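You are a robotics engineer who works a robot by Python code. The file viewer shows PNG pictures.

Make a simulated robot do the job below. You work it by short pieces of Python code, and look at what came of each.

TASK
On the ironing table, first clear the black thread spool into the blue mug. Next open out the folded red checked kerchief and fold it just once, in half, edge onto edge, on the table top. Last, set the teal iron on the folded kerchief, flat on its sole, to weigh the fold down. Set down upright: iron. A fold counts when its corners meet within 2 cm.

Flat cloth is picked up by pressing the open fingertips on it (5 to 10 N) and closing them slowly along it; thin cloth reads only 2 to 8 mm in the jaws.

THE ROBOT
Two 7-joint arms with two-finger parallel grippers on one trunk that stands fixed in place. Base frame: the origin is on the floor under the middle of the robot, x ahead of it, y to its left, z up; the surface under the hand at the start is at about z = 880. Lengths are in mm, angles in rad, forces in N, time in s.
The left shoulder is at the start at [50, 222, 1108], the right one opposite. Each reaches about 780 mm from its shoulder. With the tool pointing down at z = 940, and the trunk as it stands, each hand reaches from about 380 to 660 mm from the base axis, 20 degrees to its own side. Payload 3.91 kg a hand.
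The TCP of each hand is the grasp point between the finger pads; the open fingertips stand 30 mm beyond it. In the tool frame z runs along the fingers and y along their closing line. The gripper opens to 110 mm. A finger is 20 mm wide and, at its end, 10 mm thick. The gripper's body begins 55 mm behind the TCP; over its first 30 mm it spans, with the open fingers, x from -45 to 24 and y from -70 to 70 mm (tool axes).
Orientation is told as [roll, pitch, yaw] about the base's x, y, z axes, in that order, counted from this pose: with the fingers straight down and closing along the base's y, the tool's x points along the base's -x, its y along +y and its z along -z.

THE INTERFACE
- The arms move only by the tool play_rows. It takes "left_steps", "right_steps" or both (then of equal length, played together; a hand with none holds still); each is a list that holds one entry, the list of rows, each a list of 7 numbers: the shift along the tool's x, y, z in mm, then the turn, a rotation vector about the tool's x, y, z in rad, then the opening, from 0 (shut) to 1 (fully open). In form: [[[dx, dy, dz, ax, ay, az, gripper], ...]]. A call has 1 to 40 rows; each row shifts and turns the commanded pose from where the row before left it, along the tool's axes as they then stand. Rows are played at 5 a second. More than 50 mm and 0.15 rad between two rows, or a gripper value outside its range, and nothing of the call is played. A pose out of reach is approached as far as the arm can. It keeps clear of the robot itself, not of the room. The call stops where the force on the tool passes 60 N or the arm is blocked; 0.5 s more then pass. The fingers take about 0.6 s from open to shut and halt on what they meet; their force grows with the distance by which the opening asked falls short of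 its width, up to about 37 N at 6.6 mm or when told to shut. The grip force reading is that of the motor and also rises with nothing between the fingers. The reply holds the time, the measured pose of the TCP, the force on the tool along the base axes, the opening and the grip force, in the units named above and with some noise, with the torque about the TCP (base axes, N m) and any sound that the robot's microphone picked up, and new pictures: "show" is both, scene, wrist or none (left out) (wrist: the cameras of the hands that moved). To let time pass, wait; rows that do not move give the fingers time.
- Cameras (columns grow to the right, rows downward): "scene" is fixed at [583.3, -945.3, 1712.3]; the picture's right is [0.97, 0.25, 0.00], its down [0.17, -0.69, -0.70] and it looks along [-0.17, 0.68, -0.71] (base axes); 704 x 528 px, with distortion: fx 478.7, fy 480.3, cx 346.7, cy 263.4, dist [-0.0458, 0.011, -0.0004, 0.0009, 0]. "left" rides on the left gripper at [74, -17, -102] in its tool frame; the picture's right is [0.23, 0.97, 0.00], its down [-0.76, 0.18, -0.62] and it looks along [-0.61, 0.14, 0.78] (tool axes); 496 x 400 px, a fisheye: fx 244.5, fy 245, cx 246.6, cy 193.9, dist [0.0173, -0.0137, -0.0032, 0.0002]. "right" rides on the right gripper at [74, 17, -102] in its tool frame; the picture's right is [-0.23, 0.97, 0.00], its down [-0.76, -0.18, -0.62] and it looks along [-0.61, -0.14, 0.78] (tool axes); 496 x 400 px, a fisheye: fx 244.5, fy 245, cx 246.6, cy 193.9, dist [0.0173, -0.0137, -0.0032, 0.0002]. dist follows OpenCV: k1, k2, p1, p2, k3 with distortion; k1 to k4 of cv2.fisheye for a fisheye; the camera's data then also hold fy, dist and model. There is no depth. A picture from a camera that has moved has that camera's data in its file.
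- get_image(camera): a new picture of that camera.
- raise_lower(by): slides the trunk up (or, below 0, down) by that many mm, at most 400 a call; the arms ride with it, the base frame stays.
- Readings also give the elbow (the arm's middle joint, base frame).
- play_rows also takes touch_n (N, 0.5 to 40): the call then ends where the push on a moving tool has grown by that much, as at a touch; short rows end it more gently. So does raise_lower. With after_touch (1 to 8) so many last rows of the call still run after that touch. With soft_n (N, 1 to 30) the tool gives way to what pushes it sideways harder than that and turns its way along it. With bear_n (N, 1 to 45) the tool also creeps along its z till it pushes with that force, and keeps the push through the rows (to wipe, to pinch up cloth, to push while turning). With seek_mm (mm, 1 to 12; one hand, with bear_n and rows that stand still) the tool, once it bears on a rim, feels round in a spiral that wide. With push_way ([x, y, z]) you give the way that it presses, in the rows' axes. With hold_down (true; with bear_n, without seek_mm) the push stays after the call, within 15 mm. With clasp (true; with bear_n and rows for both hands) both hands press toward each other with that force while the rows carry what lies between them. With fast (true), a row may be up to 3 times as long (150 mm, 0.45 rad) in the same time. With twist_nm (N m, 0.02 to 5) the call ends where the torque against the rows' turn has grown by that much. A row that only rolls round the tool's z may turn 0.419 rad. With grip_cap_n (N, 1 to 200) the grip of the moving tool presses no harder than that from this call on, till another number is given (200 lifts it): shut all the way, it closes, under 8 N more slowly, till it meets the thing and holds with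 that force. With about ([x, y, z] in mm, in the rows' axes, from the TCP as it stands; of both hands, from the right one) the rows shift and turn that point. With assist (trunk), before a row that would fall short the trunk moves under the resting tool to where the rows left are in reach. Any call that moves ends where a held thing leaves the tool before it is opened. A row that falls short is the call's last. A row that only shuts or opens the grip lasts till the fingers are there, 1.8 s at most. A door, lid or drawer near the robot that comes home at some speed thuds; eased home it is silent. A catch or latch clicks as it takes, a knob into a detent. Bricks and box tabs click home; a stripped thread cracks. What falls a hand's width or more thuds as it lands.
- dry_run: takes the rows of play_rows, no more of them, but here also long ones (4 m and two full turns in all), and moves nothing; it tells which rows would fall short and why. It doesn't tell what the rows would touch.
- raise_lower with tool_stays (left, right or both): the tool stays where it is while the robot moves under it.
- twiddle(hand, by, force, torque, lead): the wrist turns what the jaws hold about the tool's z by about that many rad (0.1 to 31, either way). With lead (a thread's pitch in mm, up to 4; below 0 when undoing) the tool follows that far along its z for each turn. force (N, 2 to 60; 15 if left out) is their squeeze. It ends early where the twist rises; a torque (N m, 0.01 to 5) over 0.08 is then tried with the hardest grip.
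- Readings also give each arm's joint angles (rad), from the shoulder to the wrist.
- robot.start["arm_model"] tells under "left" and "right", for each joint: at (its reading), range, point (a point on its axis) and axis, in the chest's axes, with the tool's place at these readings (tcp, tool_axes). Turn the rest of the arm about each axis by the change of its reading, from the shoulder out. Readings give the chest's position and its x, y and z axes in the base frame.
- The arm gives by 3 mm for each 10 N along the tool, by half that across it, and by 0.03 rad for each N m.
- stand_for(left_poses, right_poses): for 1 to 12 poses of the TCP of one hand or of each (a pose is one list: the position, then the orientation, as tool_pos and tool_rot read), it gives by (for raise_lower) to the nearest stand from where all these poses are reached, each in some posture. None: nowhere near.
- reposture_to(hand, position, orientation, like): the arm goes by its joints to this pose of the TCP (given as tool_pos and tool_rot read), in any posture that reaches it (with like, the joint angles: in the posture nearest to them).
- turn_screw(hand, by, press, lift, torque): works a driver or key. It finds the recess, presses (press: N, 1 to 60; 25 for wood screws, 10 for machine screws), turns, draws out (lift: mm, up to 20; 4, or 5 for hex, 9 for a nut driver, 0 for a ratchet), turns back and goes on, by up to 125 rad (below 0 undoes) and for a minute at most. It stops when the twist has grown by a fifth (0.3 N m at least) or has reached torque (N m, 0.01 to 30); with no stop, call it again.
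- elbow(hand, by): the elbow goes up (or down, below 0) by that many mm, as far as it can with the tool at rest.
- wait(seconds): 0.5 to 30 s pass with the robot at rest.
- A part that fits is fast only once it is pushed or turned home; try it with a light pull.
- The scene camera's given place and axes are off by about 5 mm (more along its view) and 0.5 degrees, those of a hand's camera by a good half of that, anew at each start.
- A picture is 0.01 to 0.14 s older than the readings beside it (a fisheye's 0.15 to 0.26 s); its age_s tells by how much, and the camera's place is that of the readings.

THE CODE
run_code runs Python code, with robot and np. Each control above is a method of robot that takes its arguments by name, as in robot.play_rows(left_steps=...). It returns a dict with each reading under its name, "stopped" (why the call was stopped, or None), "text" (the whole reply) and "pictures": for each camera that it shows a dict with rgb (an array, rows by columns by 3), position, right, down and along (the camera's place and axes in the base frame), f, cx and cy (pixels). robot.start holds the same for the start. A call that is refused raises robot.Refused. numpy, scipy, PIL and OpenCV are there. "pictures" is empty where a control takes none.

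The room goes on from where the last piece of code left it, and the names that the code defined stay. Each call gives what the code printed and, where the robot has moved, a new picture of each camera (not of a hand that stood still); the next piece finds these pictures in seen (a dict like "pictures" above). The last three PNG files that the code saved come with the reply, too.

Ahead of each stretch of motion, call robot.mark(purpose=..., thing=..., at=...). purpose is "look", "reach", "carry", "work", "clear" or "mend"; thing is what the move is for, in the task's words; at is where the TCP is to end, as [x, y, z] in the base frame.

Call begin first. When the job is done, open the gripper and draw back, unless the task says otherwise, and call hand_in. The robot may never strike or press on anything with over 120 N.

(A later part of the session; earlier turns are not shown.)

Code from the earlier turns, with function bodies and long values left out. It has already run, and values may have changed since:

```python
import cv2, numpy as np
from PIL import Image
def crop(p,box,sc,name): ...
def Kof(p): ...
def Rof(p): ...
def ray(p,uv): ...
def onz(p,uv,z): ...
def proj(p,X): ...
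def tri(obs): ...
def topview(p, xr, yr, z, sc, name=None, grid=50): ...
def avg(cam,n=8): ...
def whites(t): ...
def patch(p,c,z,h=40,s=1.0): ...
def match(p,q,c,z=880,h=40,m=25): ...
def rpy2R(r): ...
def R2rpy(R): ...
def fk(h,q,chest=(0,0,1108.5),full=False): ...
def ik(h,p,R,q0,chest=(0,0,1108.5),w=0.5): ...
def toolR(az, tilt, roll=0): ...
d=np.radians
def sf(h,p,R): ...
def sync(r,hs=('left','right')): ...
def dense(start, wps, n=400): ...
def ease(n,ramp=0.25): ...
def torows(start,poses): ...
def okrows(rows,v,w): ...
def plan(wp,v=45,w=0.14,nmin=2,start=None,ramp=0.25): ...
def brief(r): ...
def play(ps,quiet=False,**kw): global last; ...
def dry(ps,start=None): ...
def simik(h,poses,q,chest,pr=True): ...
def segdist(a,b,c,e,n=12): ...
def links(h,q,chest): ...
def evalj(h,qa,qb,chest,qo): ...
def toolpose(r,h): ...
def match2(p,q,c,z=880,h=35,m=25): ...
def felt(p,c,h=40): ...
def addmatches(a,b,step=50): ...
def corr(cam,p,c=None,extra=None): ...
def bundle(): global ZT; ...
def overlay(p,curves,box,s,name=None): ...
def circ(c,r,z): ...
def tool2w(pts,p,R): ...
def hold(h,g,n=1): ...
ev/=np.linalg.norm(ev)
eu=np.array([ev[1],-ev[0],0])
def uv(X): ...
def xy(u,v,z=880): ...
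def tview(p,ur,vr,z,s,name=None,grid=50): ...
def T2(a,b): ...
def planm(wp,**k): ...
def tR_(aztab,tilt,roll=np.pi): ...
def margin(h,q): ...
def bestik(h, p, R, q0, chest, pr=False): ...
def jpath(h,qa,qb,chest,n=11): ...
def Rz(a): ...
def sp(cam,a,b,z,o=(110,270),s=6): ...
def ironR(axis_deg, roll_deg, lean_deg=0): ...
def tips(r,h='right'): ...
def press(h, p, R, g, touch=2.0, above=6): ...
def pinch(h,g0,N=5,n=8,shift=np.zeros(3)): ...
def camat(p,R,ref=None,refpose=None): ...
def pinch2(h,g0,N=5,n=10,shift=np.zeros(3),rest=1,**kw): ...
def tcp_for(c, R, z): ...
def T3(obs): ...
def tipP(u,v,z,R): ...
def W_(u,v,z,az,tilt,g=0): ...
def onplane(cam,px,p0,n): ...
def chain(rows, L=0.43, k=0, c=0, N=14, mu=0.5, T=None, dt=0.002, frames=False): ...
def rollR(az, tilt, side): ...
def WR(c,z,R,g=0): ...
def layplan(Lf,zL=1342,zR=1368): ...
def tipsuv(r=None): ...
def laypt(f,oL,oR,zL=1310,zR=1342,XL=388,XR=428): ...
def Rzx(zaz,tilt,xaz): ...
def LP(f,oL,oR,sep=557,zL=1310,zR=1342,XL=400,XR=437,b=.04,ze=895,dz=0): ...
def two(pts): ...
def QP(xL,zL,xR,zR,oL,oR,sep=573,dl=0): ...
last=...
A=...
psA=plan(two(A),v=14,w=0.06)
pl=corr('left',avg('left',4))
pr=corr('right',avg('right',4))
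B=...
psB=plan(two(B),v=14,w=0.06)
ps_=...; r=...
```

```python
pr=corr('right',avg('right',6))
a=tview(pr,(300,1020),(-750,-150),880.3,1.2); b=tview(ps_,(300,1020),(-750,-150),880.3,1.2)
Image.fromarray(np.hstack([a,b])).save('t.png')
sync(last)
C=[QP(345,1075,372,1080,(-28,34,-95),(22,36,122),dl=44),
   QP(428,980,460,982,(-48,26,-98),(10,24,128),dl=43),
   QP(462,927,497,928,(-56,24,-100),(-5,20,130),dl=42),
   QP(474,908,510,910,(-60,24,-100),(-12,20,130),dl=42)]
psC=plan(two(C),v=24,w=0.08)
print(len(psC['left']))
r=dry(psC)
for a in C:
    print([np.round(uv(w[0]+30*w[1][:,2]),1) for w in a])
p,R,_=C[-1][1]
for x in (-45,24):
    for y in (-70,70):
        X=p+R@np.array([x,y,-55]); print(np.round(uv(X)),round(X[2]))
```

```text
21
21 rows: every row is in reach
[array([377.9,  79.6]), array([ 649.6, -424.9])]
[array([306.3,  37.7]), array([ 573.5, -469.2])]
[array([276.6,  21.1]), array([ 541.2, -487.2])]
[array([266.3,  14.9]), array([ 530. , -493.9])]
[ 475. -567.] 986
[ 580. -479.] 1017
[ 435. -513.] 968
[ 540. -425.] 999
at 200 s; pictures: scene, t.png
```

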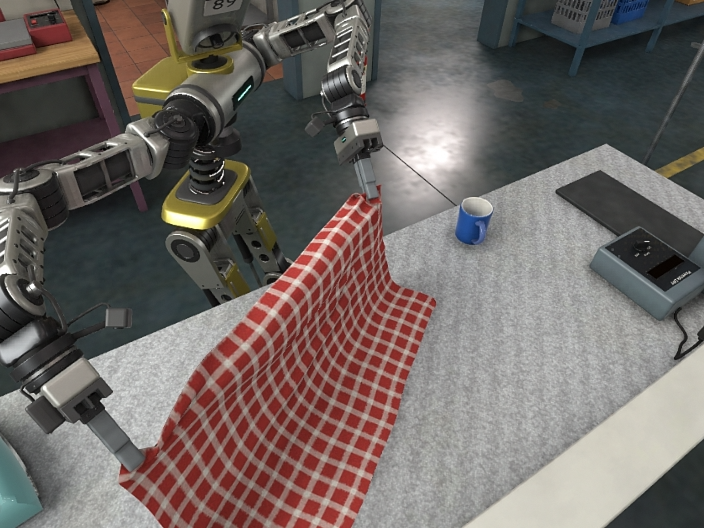

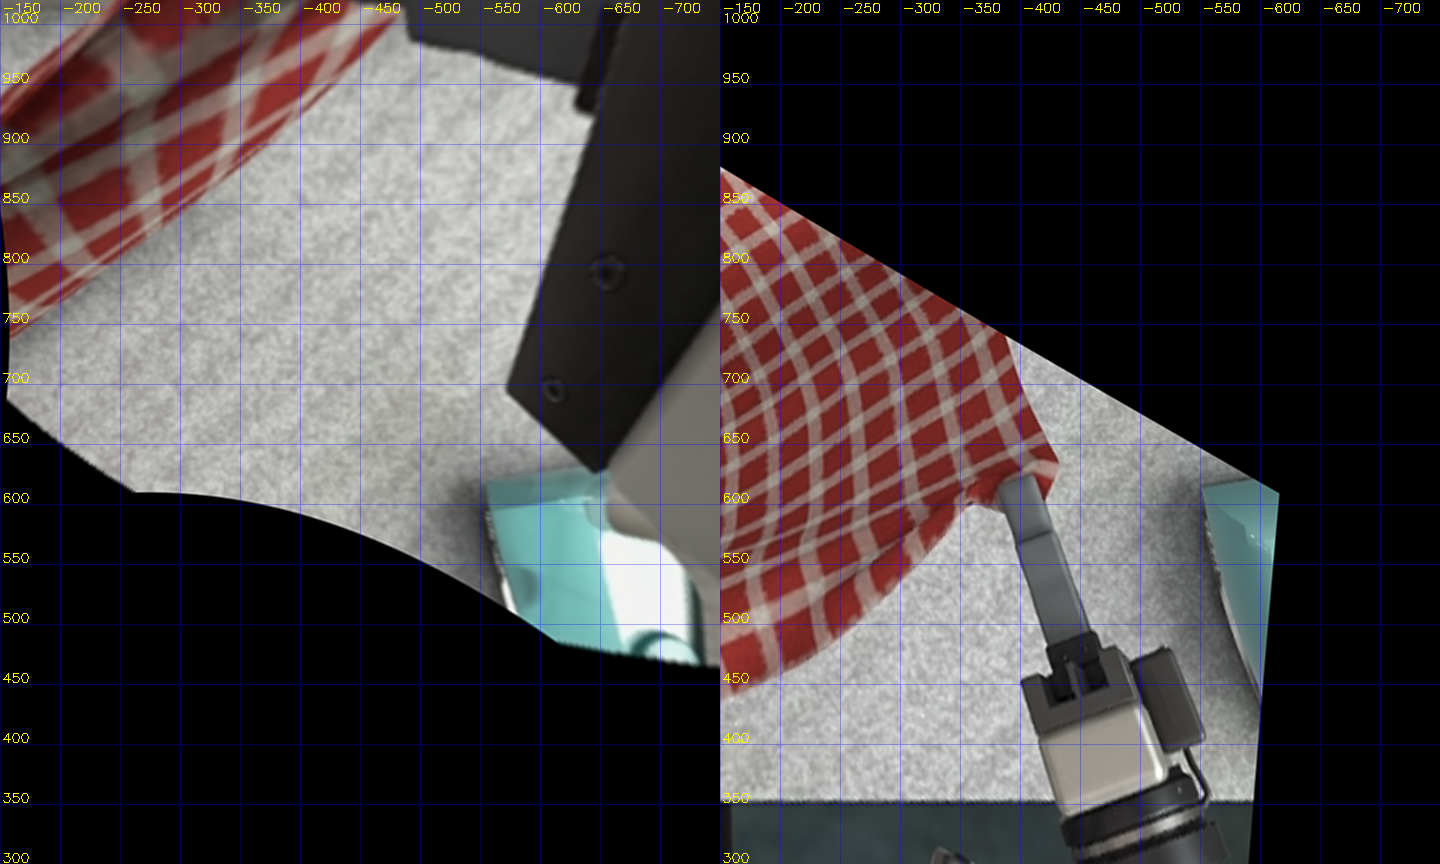

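```python
robot.mark(purpose='work',thing='red checked kerchief: lay it out open and flat',at=[float(x) for x in C[-1][1][0]])
r=play(psC)
tipsuv()
ps_=corr('scene',avg('scene',16))
crop(ps_,(0,100,560,528),2,'s.png')
pl=corr('left',avg('left',6)); pr=corr('right',avg('right',6))
Image.fromarray(np.hstack([pl['rgb'],pr['rgb']])).resize((1488,600),Image.LANCZOS).save('w.png')
tview(ps_,(150,1000),(-650,450),880.3,1.2,'t.png');
```

```text
t=204.4 stopped=None
 left pos [203.0, -167.2, 936.5] rot [-0.29, 0.306, 0.529] F [-0.5, 0.2, 0.3] w 2.9 gf 37.2 elbow [330.9, 133.3, 1252.1] q [ 1.75 -0.24 -2.01  1.9  -1.73  0.66 -0.35]
 right pos [19.3, -712.3, 940.2] rot [0.227, -0.264, -1.716] F [0.4, 1.4, 0.9] w 1.8 gf 36.7 elbow [-146.7, -442.1, 1257.4] q [ 1.29  2.38 -1.92  1.53 -1.34  0.7  -2.4 ] chest [1.3, -0.2, 1208.0]
tips [(array([267.9,  15. ]), np.float64(909.1)), (array([ 527.7, -491.7]), np.float64(912.0))] sep 569.4
at 205 s; pictures: scene, right, left, s.png, w.png, t.png
```

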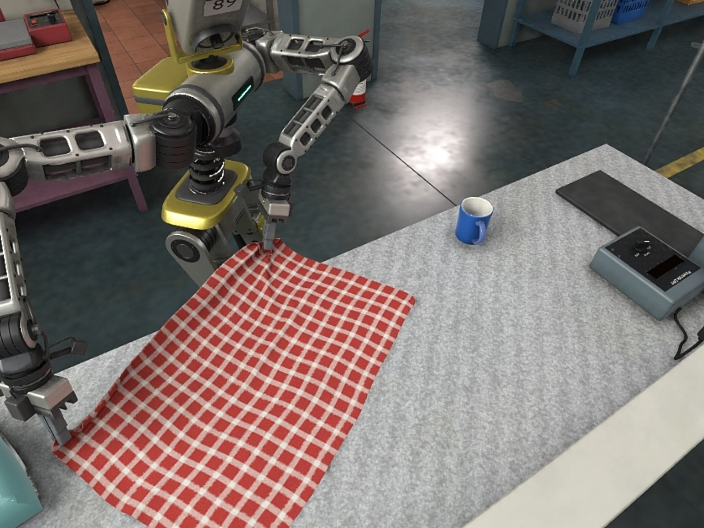

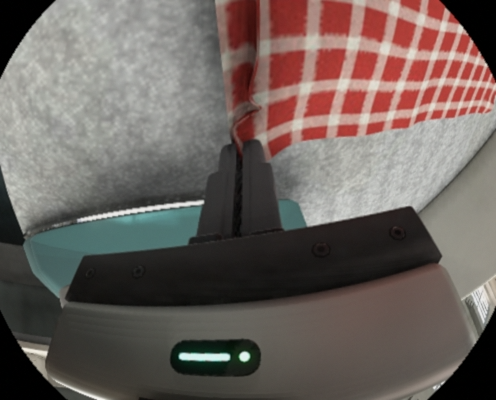

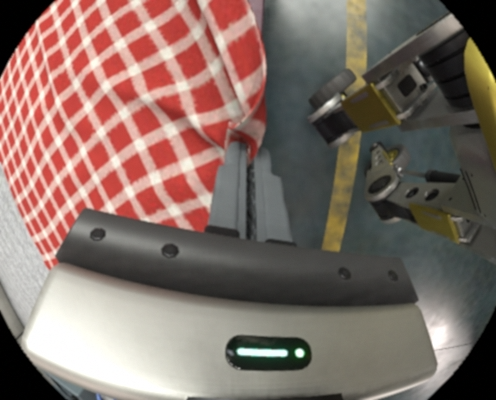

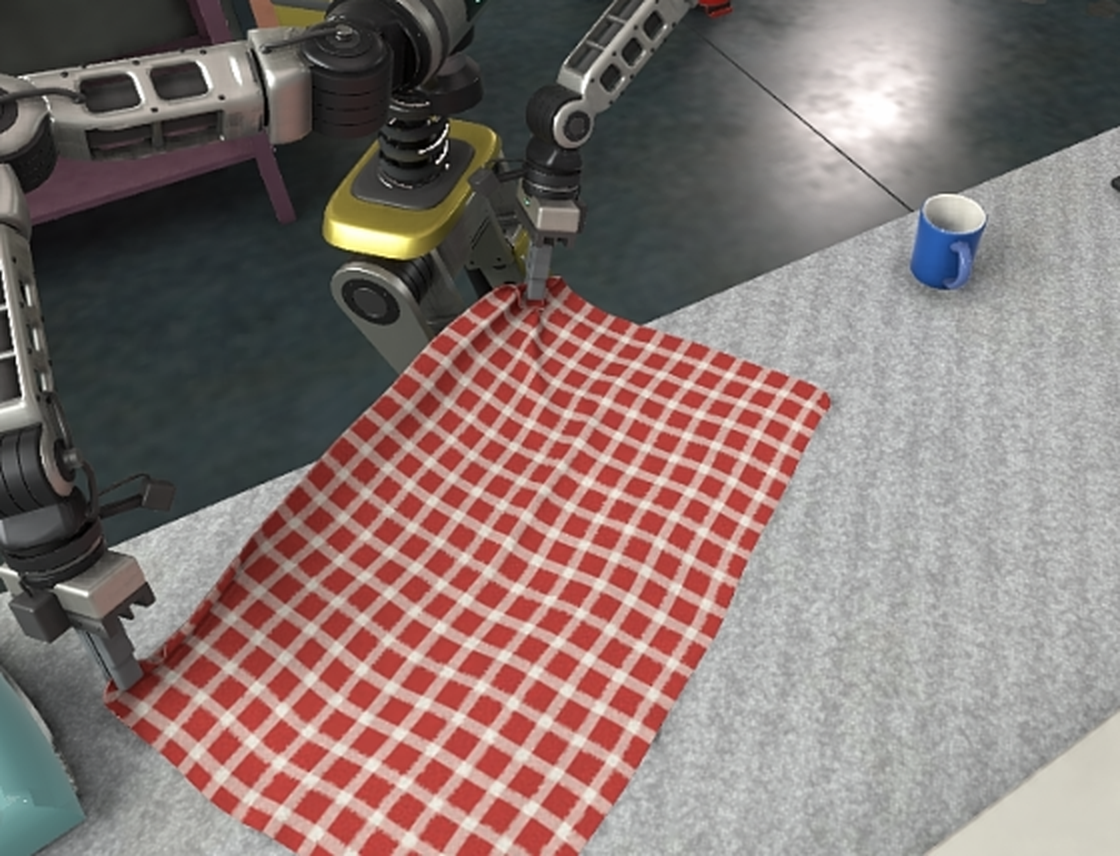

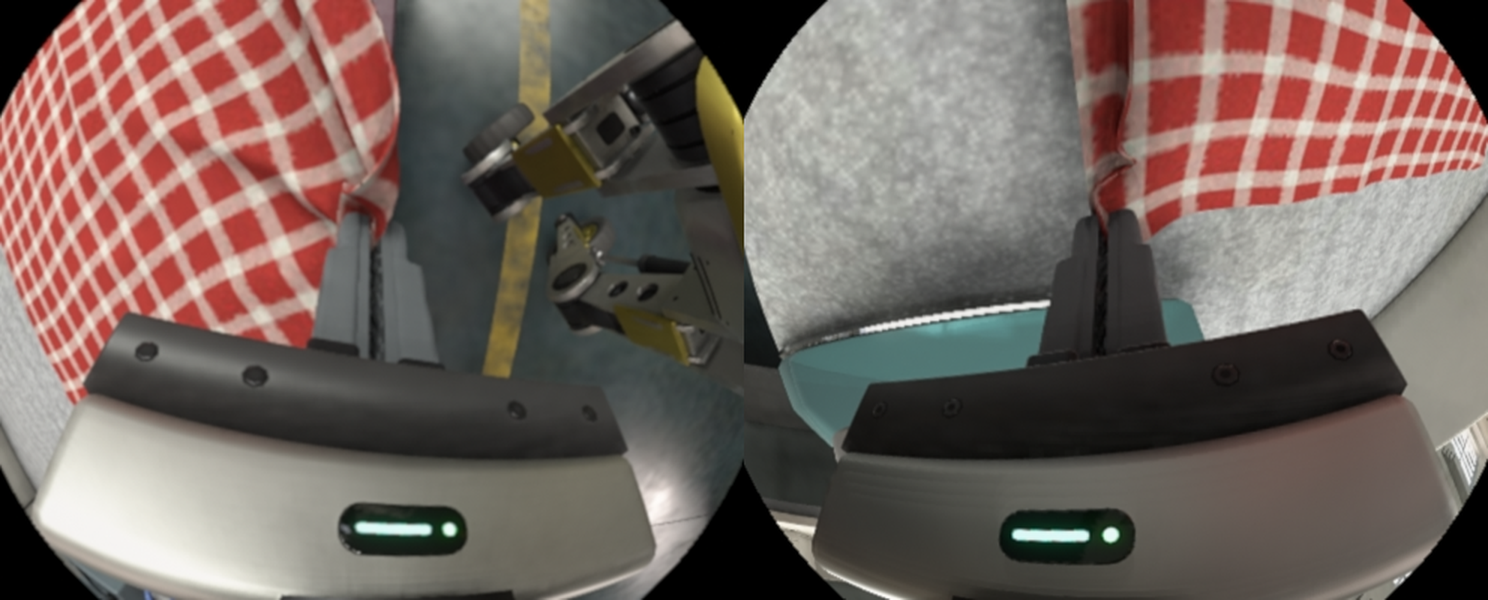

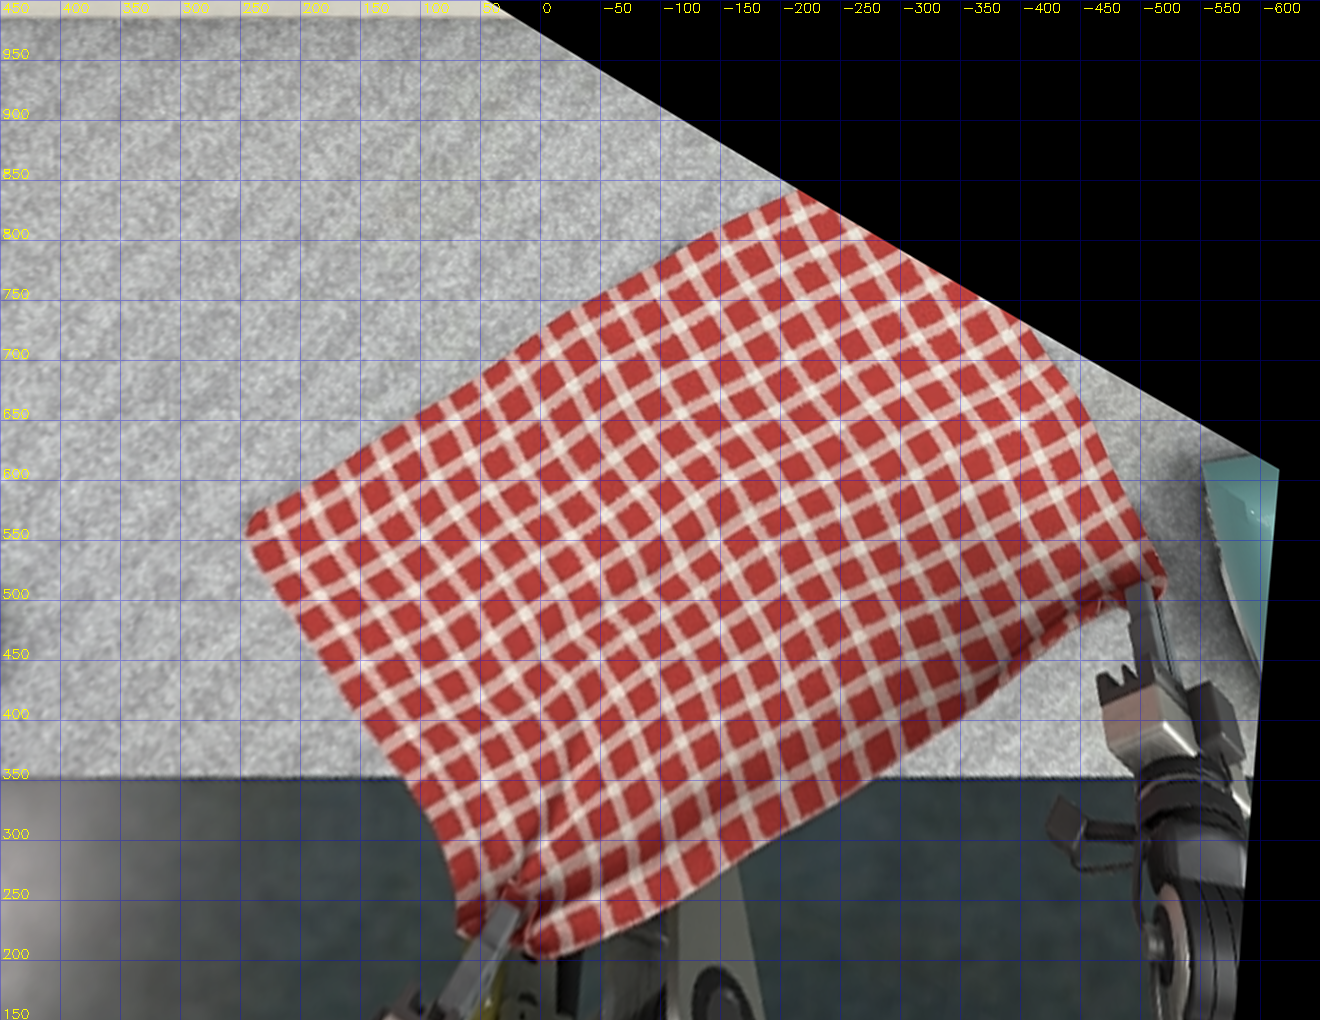

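```python
ps_=corr('scene',avg('scene',30)); FLAT=ps_
crop(ps_,(232,215,308,285),13,'s.png')
crop(ps_,(35,405,115,475),13,'t.png')
pl=corr('left',avg('left',12)); pr=corr('right',avg('right',12)); FLATl=pl; FLATr=pr
a=Image.fromarray(pl['rgb']).crop((170,40,330,240)).resize((720,900),Image.LANCZOS); b=Image.fromarray(pr['rgb']).crop((170,40,330,240)).resize((720,900),Image.LANCZOS)
Image.fromarray(np.hstack([np.array(a),np.array(b)])).save('w.png')
for h in ('left','right'):
    m=robot.start['arm_model'][h]
    js=m['joints'] if isinstance(m,dict) and 'joints' in m else m
    print(h,[j['range'] for j in js] if isinstance(js,list) else js)
```

```text
left {'at': [2.05163, -0.0363, -1.18403, 1.31563, -1.15366, 2.00992, -1.59994], 'range': [[-1.15192, 2.96706], [-0.40143, 2.56563], [-2.56563, 2.56563], [0.03491, 2.51327], [-2.86234, 2.86234], [-2.00713, 2.00713], [-3.00197, 3.00197]], 'point': [[50.0, 157.8, 0.0], [50.0, 222.2, 0.0], [129.1, 219.0, 41.3], [309.6, 192.9, 143.9], [330.2, 113.5, 190.5], [335.2, -63.7, 273.7], [335.3, -63.7, 218.7]], 'axis': [[0.0, -1.0, 0.0], [-0.4626, 0.0, 0.8866], [-0.886, 0.0363, -0.4622], [0.4162, -0.3769, -0.8275], [-0.026, 0.9047, -0.4252], [0.9996, 0.0288, 0.0001], [-0.0001, 0.0, 1.0]], 'slides': [False, False, False, False, False, False, False], 'tcp': [335.3, -63.7, 83.7], 'tool_axes': [[-1.0, 0.0003, -0.0001], [0.0003, 1.0, 0.0], [0.0001, 0.0, -1.0]]}
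right {'at': [0.32795, 2.17922, 0.44331, 1.90607, -0.66654, 1.99474, -2.55918], 'range': [[-1.15192, 2.96706], [-0.40143, 2.56563], [-2.56563, 2.56563], [0.03491, 2.51327], [-2.86234, 2.86234], [-2.00713, 2.00713], [-3.00197, 3.00197]], 'point': [[50.0, -157.8, 0.0], [50.0, -222.2, 0.0], [33.6, -295.5, 48.3], [10.0, -461.5, 173.5], [81.6, -429.2, 225.8], [230.6, -331.0, 306.3], [230.6, -331.0, 251.3]], 'axis': [[0.0, -1.0, 0.0], [-0.9467, 0.0, -0.3222], [-0.1841, -0.8206, 0.5411], [-0.6449, 0.5163, 0.5635], [0.7611, 0.5015, 0.4115], [-0.5502, 0.835, 0.0], [0.0002, 0.0001, -1.0]], 'slides': [False, False, False, False, False, False, False], 'tcp': [230.7, -331.0, 116.3], 'tool_axes': [[-1.0, -0.0002, -0.0002], [-0.0002, 1.0, 0.0001], [0.0002, 0.0001, -1.0]]}
at 205 s; pictures: s.png, t.png, w.png
```

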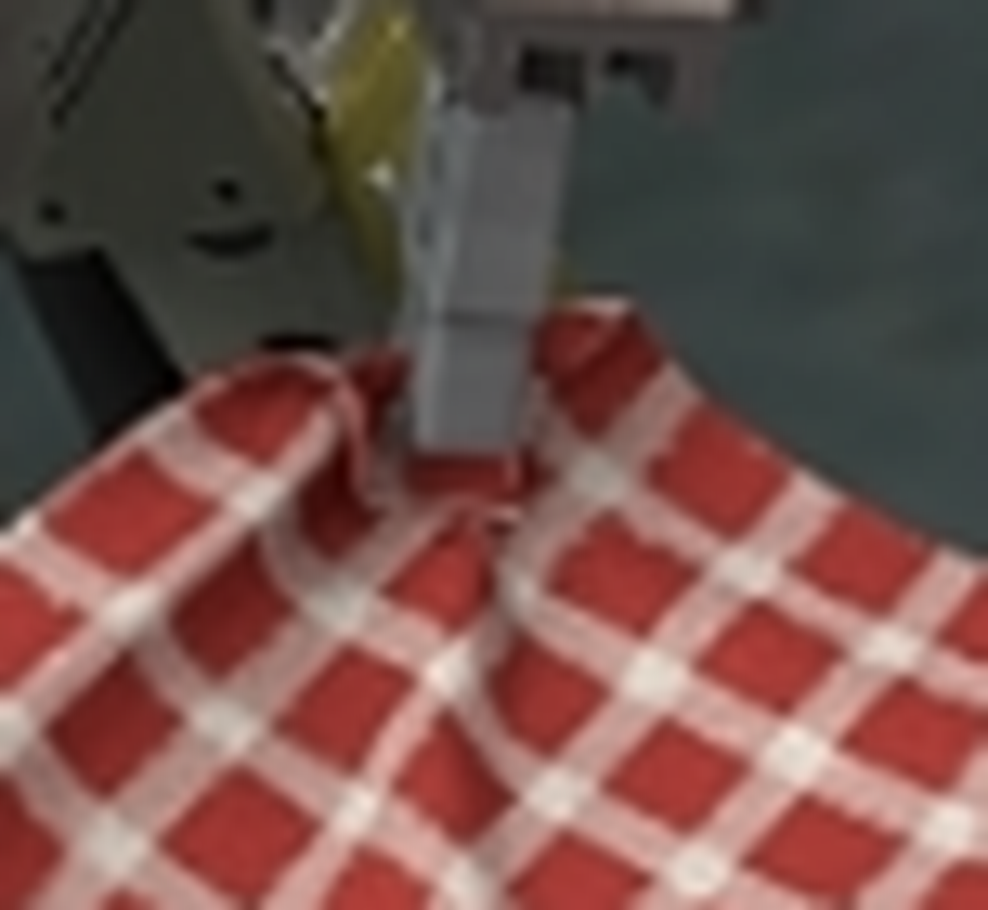

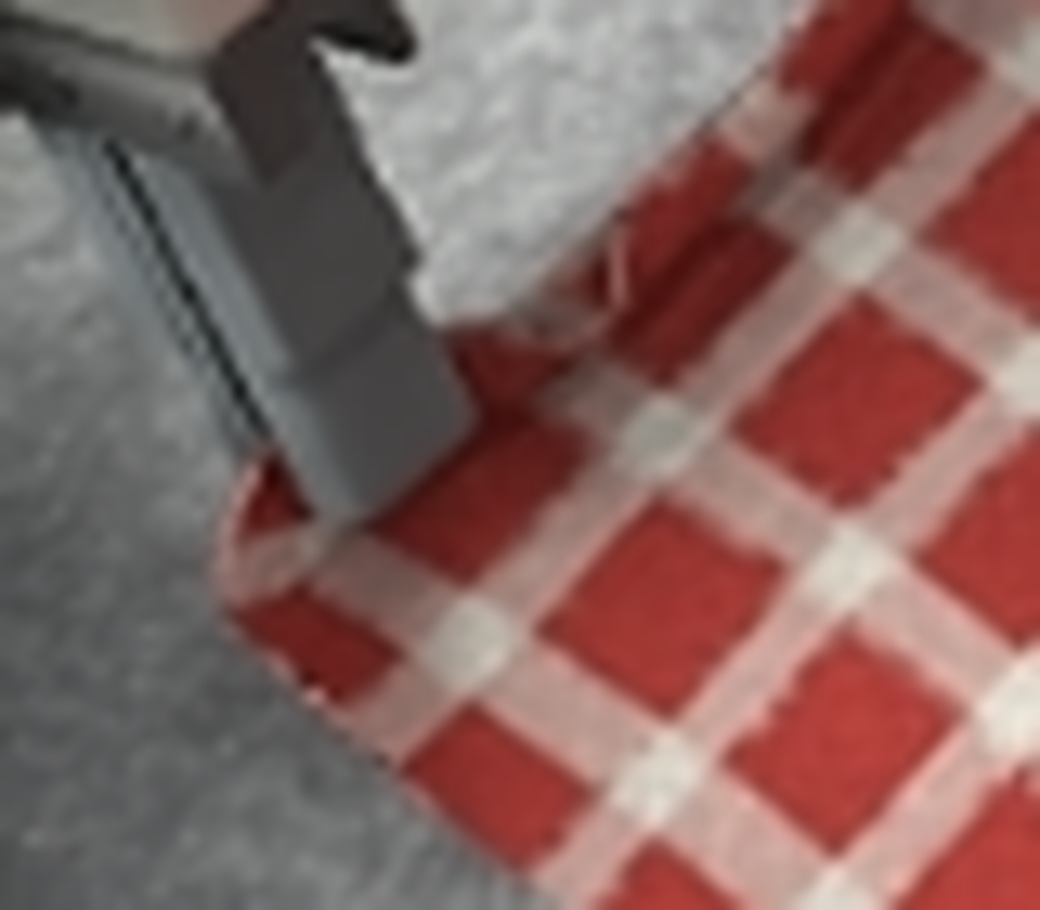

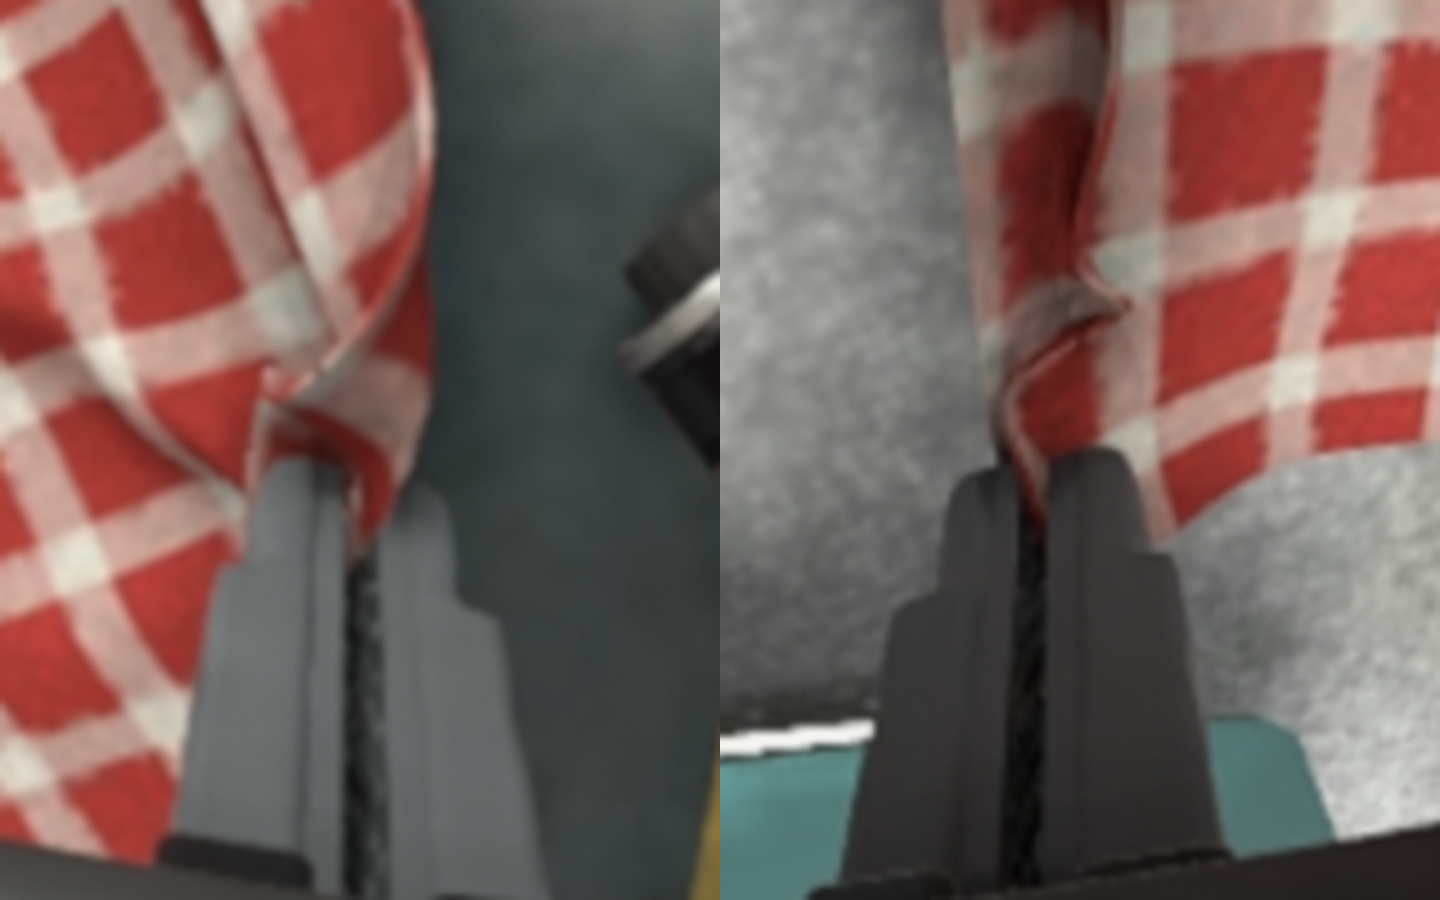

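```python
from scipy import ndimage as ndi
def cview(p,O,al_,ar,br,z,s,name=None,grid=50):
    # view in cloth axes: a along E1 (right), b along E2 (outward); origin O (uv)
    e1=np.array([np.sin(d(al_)),-np.cos(d(al_))]); e2=np.array([np.cos(d(al_)),np.sin(d(al_))])
    H=int((br[1]-br[0])*s); Wd=int((ar[1]-ar[0])*s)
    B_,A_=np.meshgrid(br[1]-np.arange(H)/s,ar[0]+np.arange(Wd)/s,indexing='ij')
    UV=O+A_.ravel()[:,None]*e1+B_.ravel()[:,None]*e2
    X=UV[:,:1]*eu+UV[:,1:]*ev+[0,0,z]
    m=proj(p,X).reshape(H,Wd,2).astype(np.float32)
    im=cv2.remap(p['rgb'],m[...,0],m[...,1],cv2.INTER_CUBIC)
    if grid:
        o=im.copy()
        xs=range(int(np.ceil(ar[0]/grid))*grid,int(ar[1])+1,grid); ys=range(int(np.ceil(br[0]/grid))*grid,int(br[1])+1,grid)
        for y in ys: r_=int((br[1]-y)*s); cv2.line(o,(0,r_),(Wd,r_),(0,0,255),1)
        for x in xs: c_=int((x-ar[0])*s); cv2.line(o,(c_,0),(c_,H),(0,0,255),1)
        im=cv2.addWeighted(o,.35,im,.65,0)
        for y in ys: cv2.putText(im,str(y),(2,int((br[1]-y)*s)-2),0,0.45,(255,255,0),1)
        for x in xs: cv2.putText(im,str(x),(int((x-ar[0])*s)+2,12),0,0.45,(255,255,0),1)
    if name: Image.fromarray(im).save(name)
    return im
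O_=np.array([565.,248.]); AL=31.5
e1=np.array([np.sin(d(AL)),-np.cos(d(AL))]); e2=np.array([np.cos(d(AL)),np.sin(d(AL))])
def ab(X): q=uv(X)-O_; return np.array([q@e1,q@e2])
def abuv(a,b): return O_+a*e1+b*e2
cview(FLAT,O_,AL,(-50,700),(-500,50),882,1.8,'t.png')
cview(FLATr,O_,AL,(400,720),(-480,60),882,1.8,'w.png')
print([ab(t) for t in tipsuv()])
```

```text
tips [(array([267.9,  15. ]), np.float64(909.1)), (array([ 527.7, -491.7]), np.float64(912.0))] sep 569.4
[array([  43.41902039, -375.10093153]), array([ 611.17965313, -418.26832262])]
at 205 s; pictures: t.png, w.png
```

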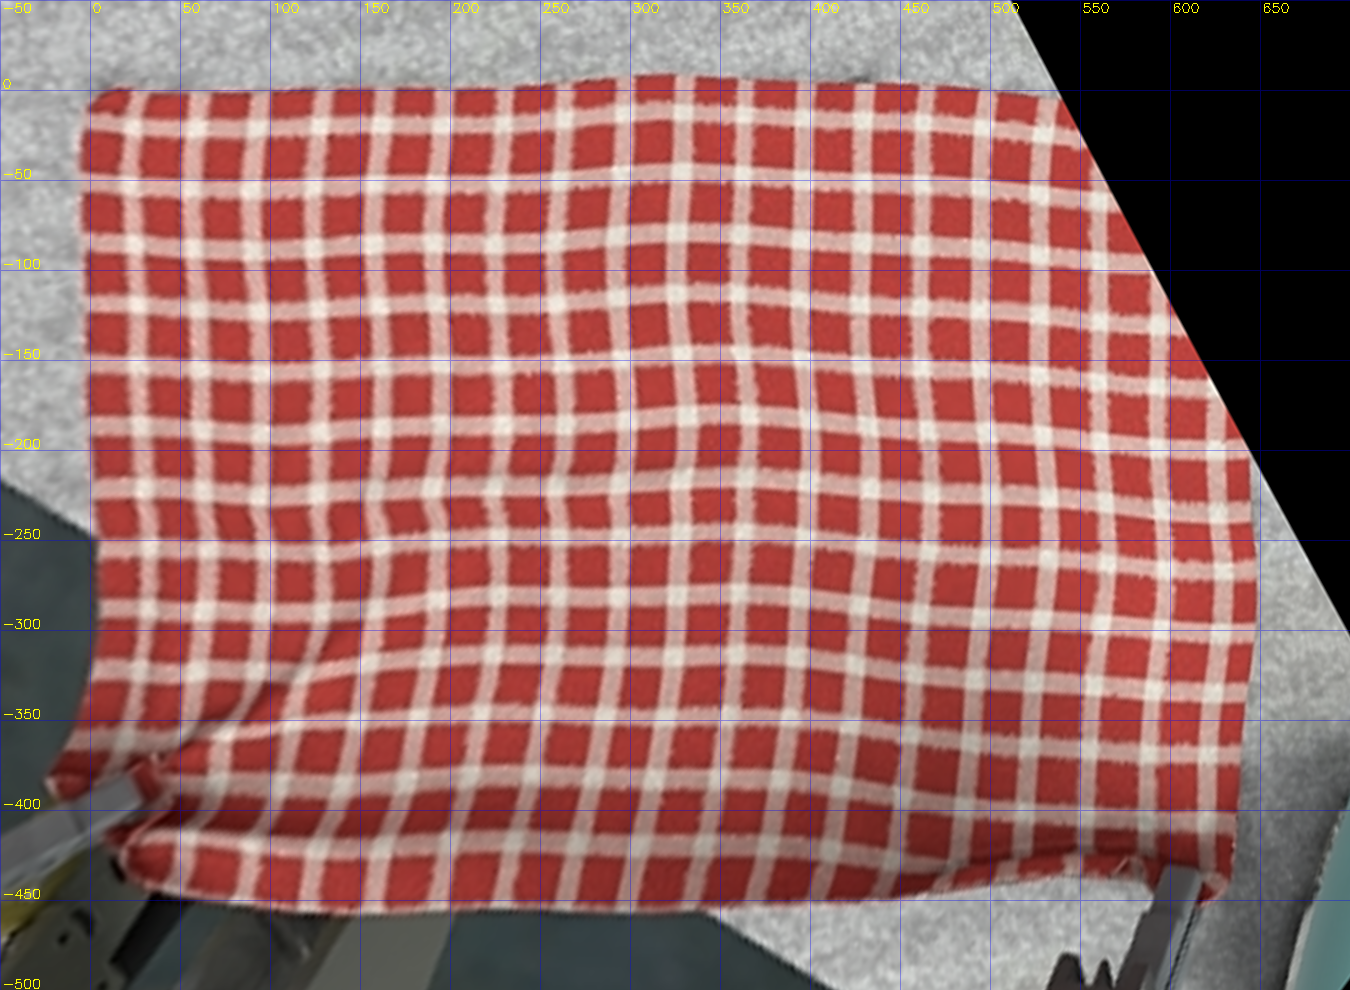

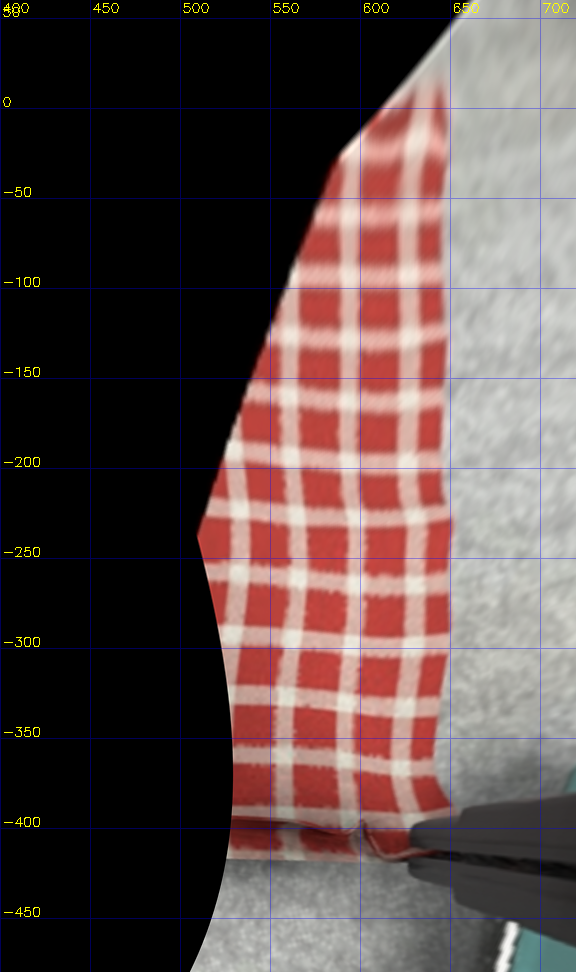

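```python
sync(last)
ZT=880.3
def W2(L,oL,R_,oR,gl=0,gr=0): return WR(abuv(*L[:2]),ZT+L[2],Rzx(*oL),gl),WR(abuv(*R_[:2]),ZT+R_[2],Rzx(*oR),gr)
K=[W2((44,-340,72),(-55,24,-90),(610,-372,88),(-15,20,124)),
   W2((45,-285,116),(-45,25,-72),(609,-308,142),(-18,20,116)),
   W2((46,-225,128),(-35,29,-55),(608,-235,158),(-18,22,106)),
   W2((47,-175,105),(-30,34,-42),(608,-170,133),(-16,26,96)),
   W2((47,-135,68),(-27,39,-30),(608,-115,80),(-16,32,88))]
K6=W2((47,-105,30),(-24,43,-24),(608,-80,32),(-16,36,82))
K7=W2((47,-88,18),(-24,44,-22),(608,-62,18),(-16,38,80))
K8=W2((-5,-5,14),(-12,47,-14),(640,-15,14),(-15,50,76))
psK=plan(two(K),v=24,w=0.08); print(len(psK['left']))
r=dry(psK)
ps=plan(two(K+[K6,K7,K8]),v=24,w=0.08); r=dry(ps)
```

```text
22
22 rows: every row is in reach
30 rows: every row is in reach
at 205 s; pictures: scene
```

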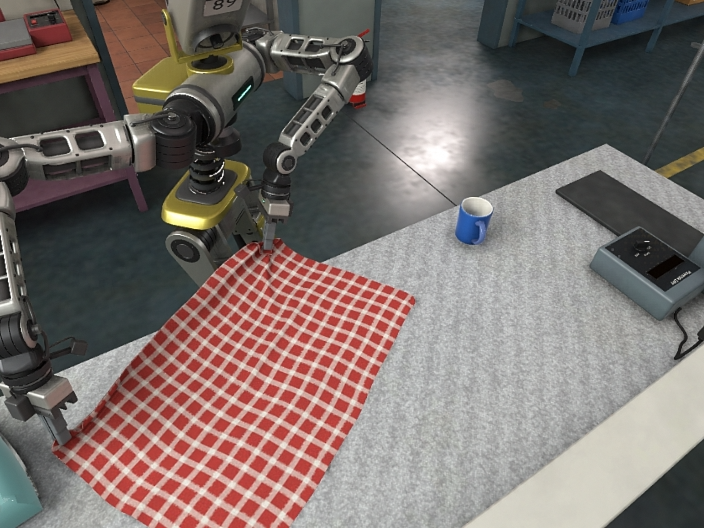

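```python
robot.mark(purpose='work',thing='red checked kerchief: fold it once in half',at=[float(x) for x in K[-1][1][0]])
r=play(psK)
print([np.round(ab(t),1) for t in tipsuv()])
def snap(ns=16,nw=6,ar=(-70,700),br=(-330,60),z=884):
    global ps_,pl,pr
    ps_=corr('scene',avg('scene',ns)); pl=corr('left',avg('left',nw)); pr=corr('right',avg('right',nw))
    crop(ps_,(60,180,500,528),3,'s.png')
    Image.fromarray(np.hstack([pl['rgb'],pr['rgb']])).resize((1488,600),Image.LANCZOS).save('w.png')
    cview(ps_,O_,AL,ar,br,z,1.8,'t.png')
snap()
```

```text
t=209.7 stopped=None
 left pos [426.7, -221.1, 971.5] rot [-0.057, 0.683, 1.797] F [0.2, -0.4, 0.2] w 2.9 gf 36.8 elbow [340.4, 156.1, 1229.0] q [ 1.68 -0.16 -2.    1.36 -1.63  0.5   0.32]
 right pos [312.2, -777.6, 985.1] rot [0.544, -0.114, -2.461] F [0.7, -1.2, 0.1] w 1.8 gf 36.4 elbow [44.5, -518.3, 1227.3] q [ 0.74  1.69 -1.12  1.12 -1.67  0.8  -1.11] chest [0.6, 0.4, 1206.5]
tips [(array([474.9, 137.2]), np.float64(948.3)), (array([ 786. , -332.9]), np.float64(959.6))] sep 563.9
[array([  47.4, -134.7]), array([ 610.8, -115.1])]
at 210 s; pictures: scene, right, left, s.png, w.png, t.png
```

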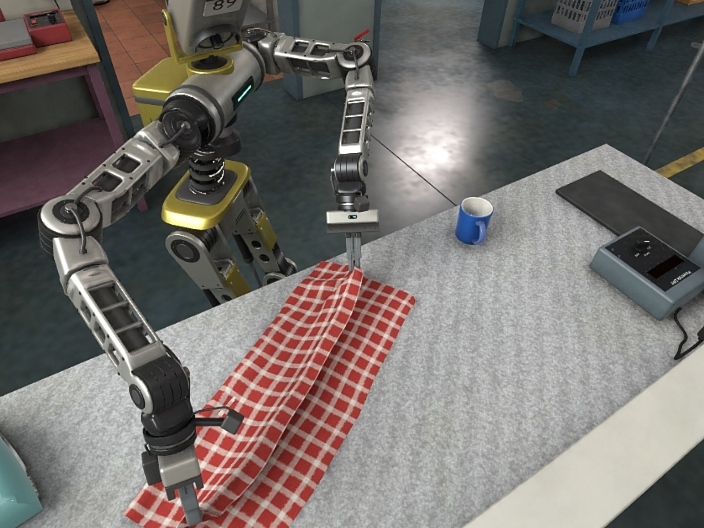

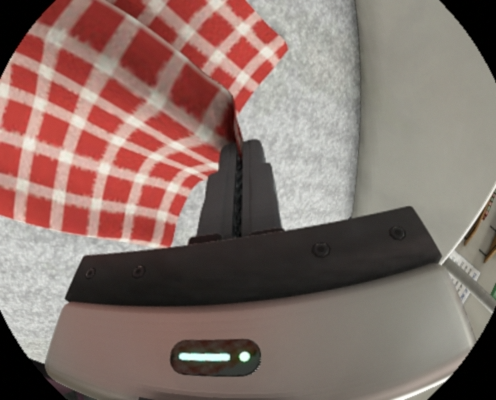

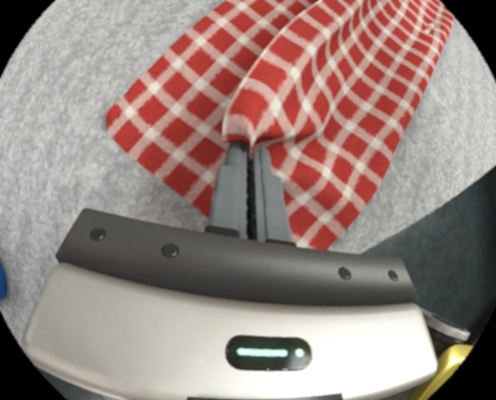

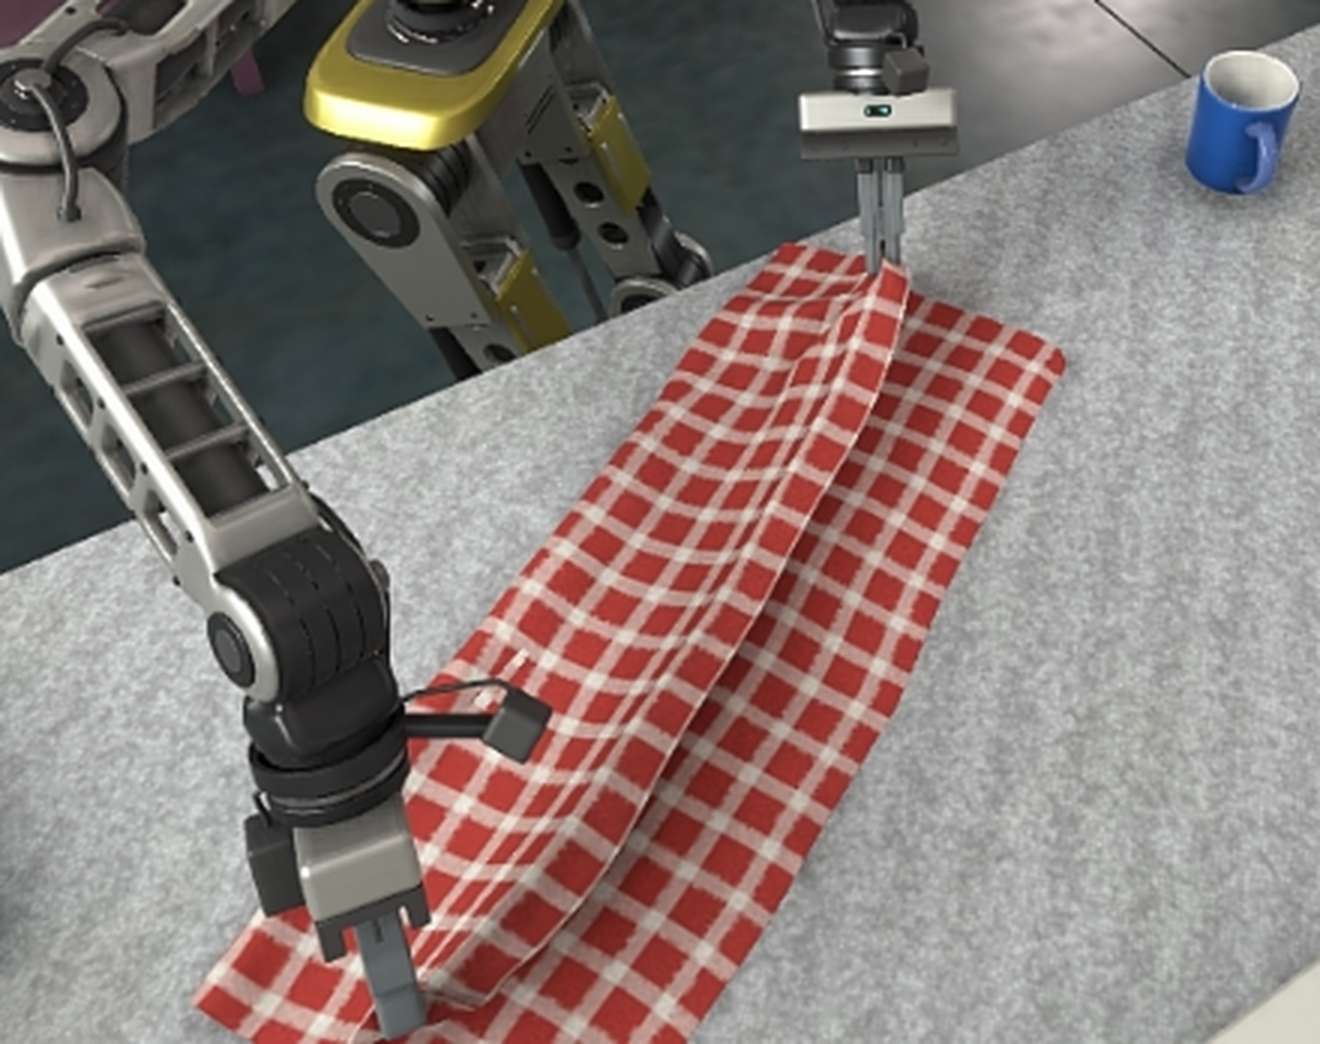

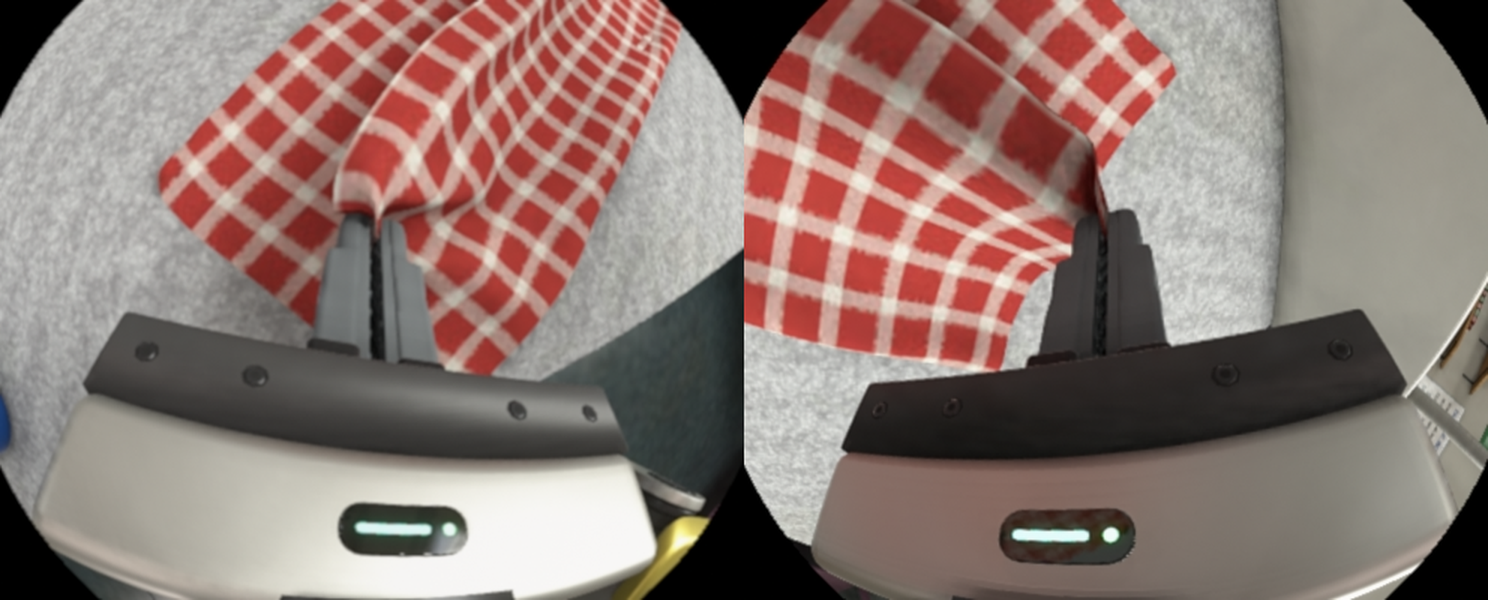

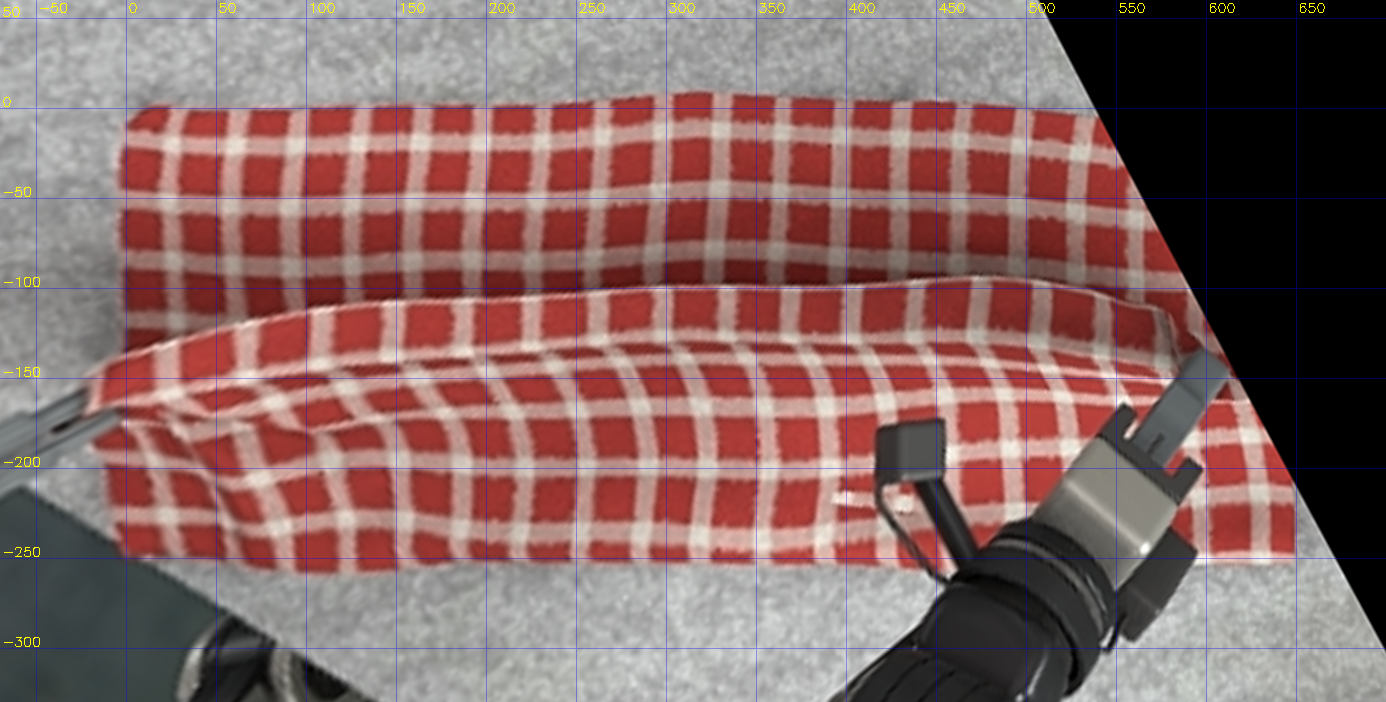

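```python
K2=[W2((47,-112,56),(-25,42,-26),(609,-88,62),(-16,34,85)),
    W2((47,-97,34),(-24,43,-24),(609,-68,36),(-16,36,82))]
ps=plan(two(K2),v=12,w=0.06); print(len(ps['left']))
robot.mark(purpose='work',thing='red checked kerchief: bring edge onto edge',at=[float(x) for x in K2[-1][1][0]])
r=play(ps)
print([np.round(ab(t),1) for t in tipsuv()])
snap()
```

```text
7
t=212.2 stopped=None
 left pos [460.5, -228.6, 936.5] rot [-0.01, 0.751, 1.922] F [-0.7, -0.2, -0.8] w 2.9 gf 37.0 elbow [339.2, 145.9, 1192.6] q [ 1.55 -0.2  -2.02  1.18 -1.67  0.42  0.33]
 right pos [357.6, -788.8, 938.8] rot [0.623, -0.071, -2.549] F [0.5, -0.1, 0.7] w 1.8 gf 37.0 elbow [91.7, -516.6, 1177.9] q [ 0.75  1.47 -1.09  0.9  -1.83  0.73 -0.99] chest [0.6, 0.4, 1206.5]
tips [(array([505.8, 156.1]), np.float64(914.6)), (array([ 827.7, -309.3]), np.float64(914.5))] sep 565.8
[array([ 47.5, -98.5]), array([612.4, -67.1])]
at 212 s; pictures: scene, right, left, s.png, w.png, t.png
```

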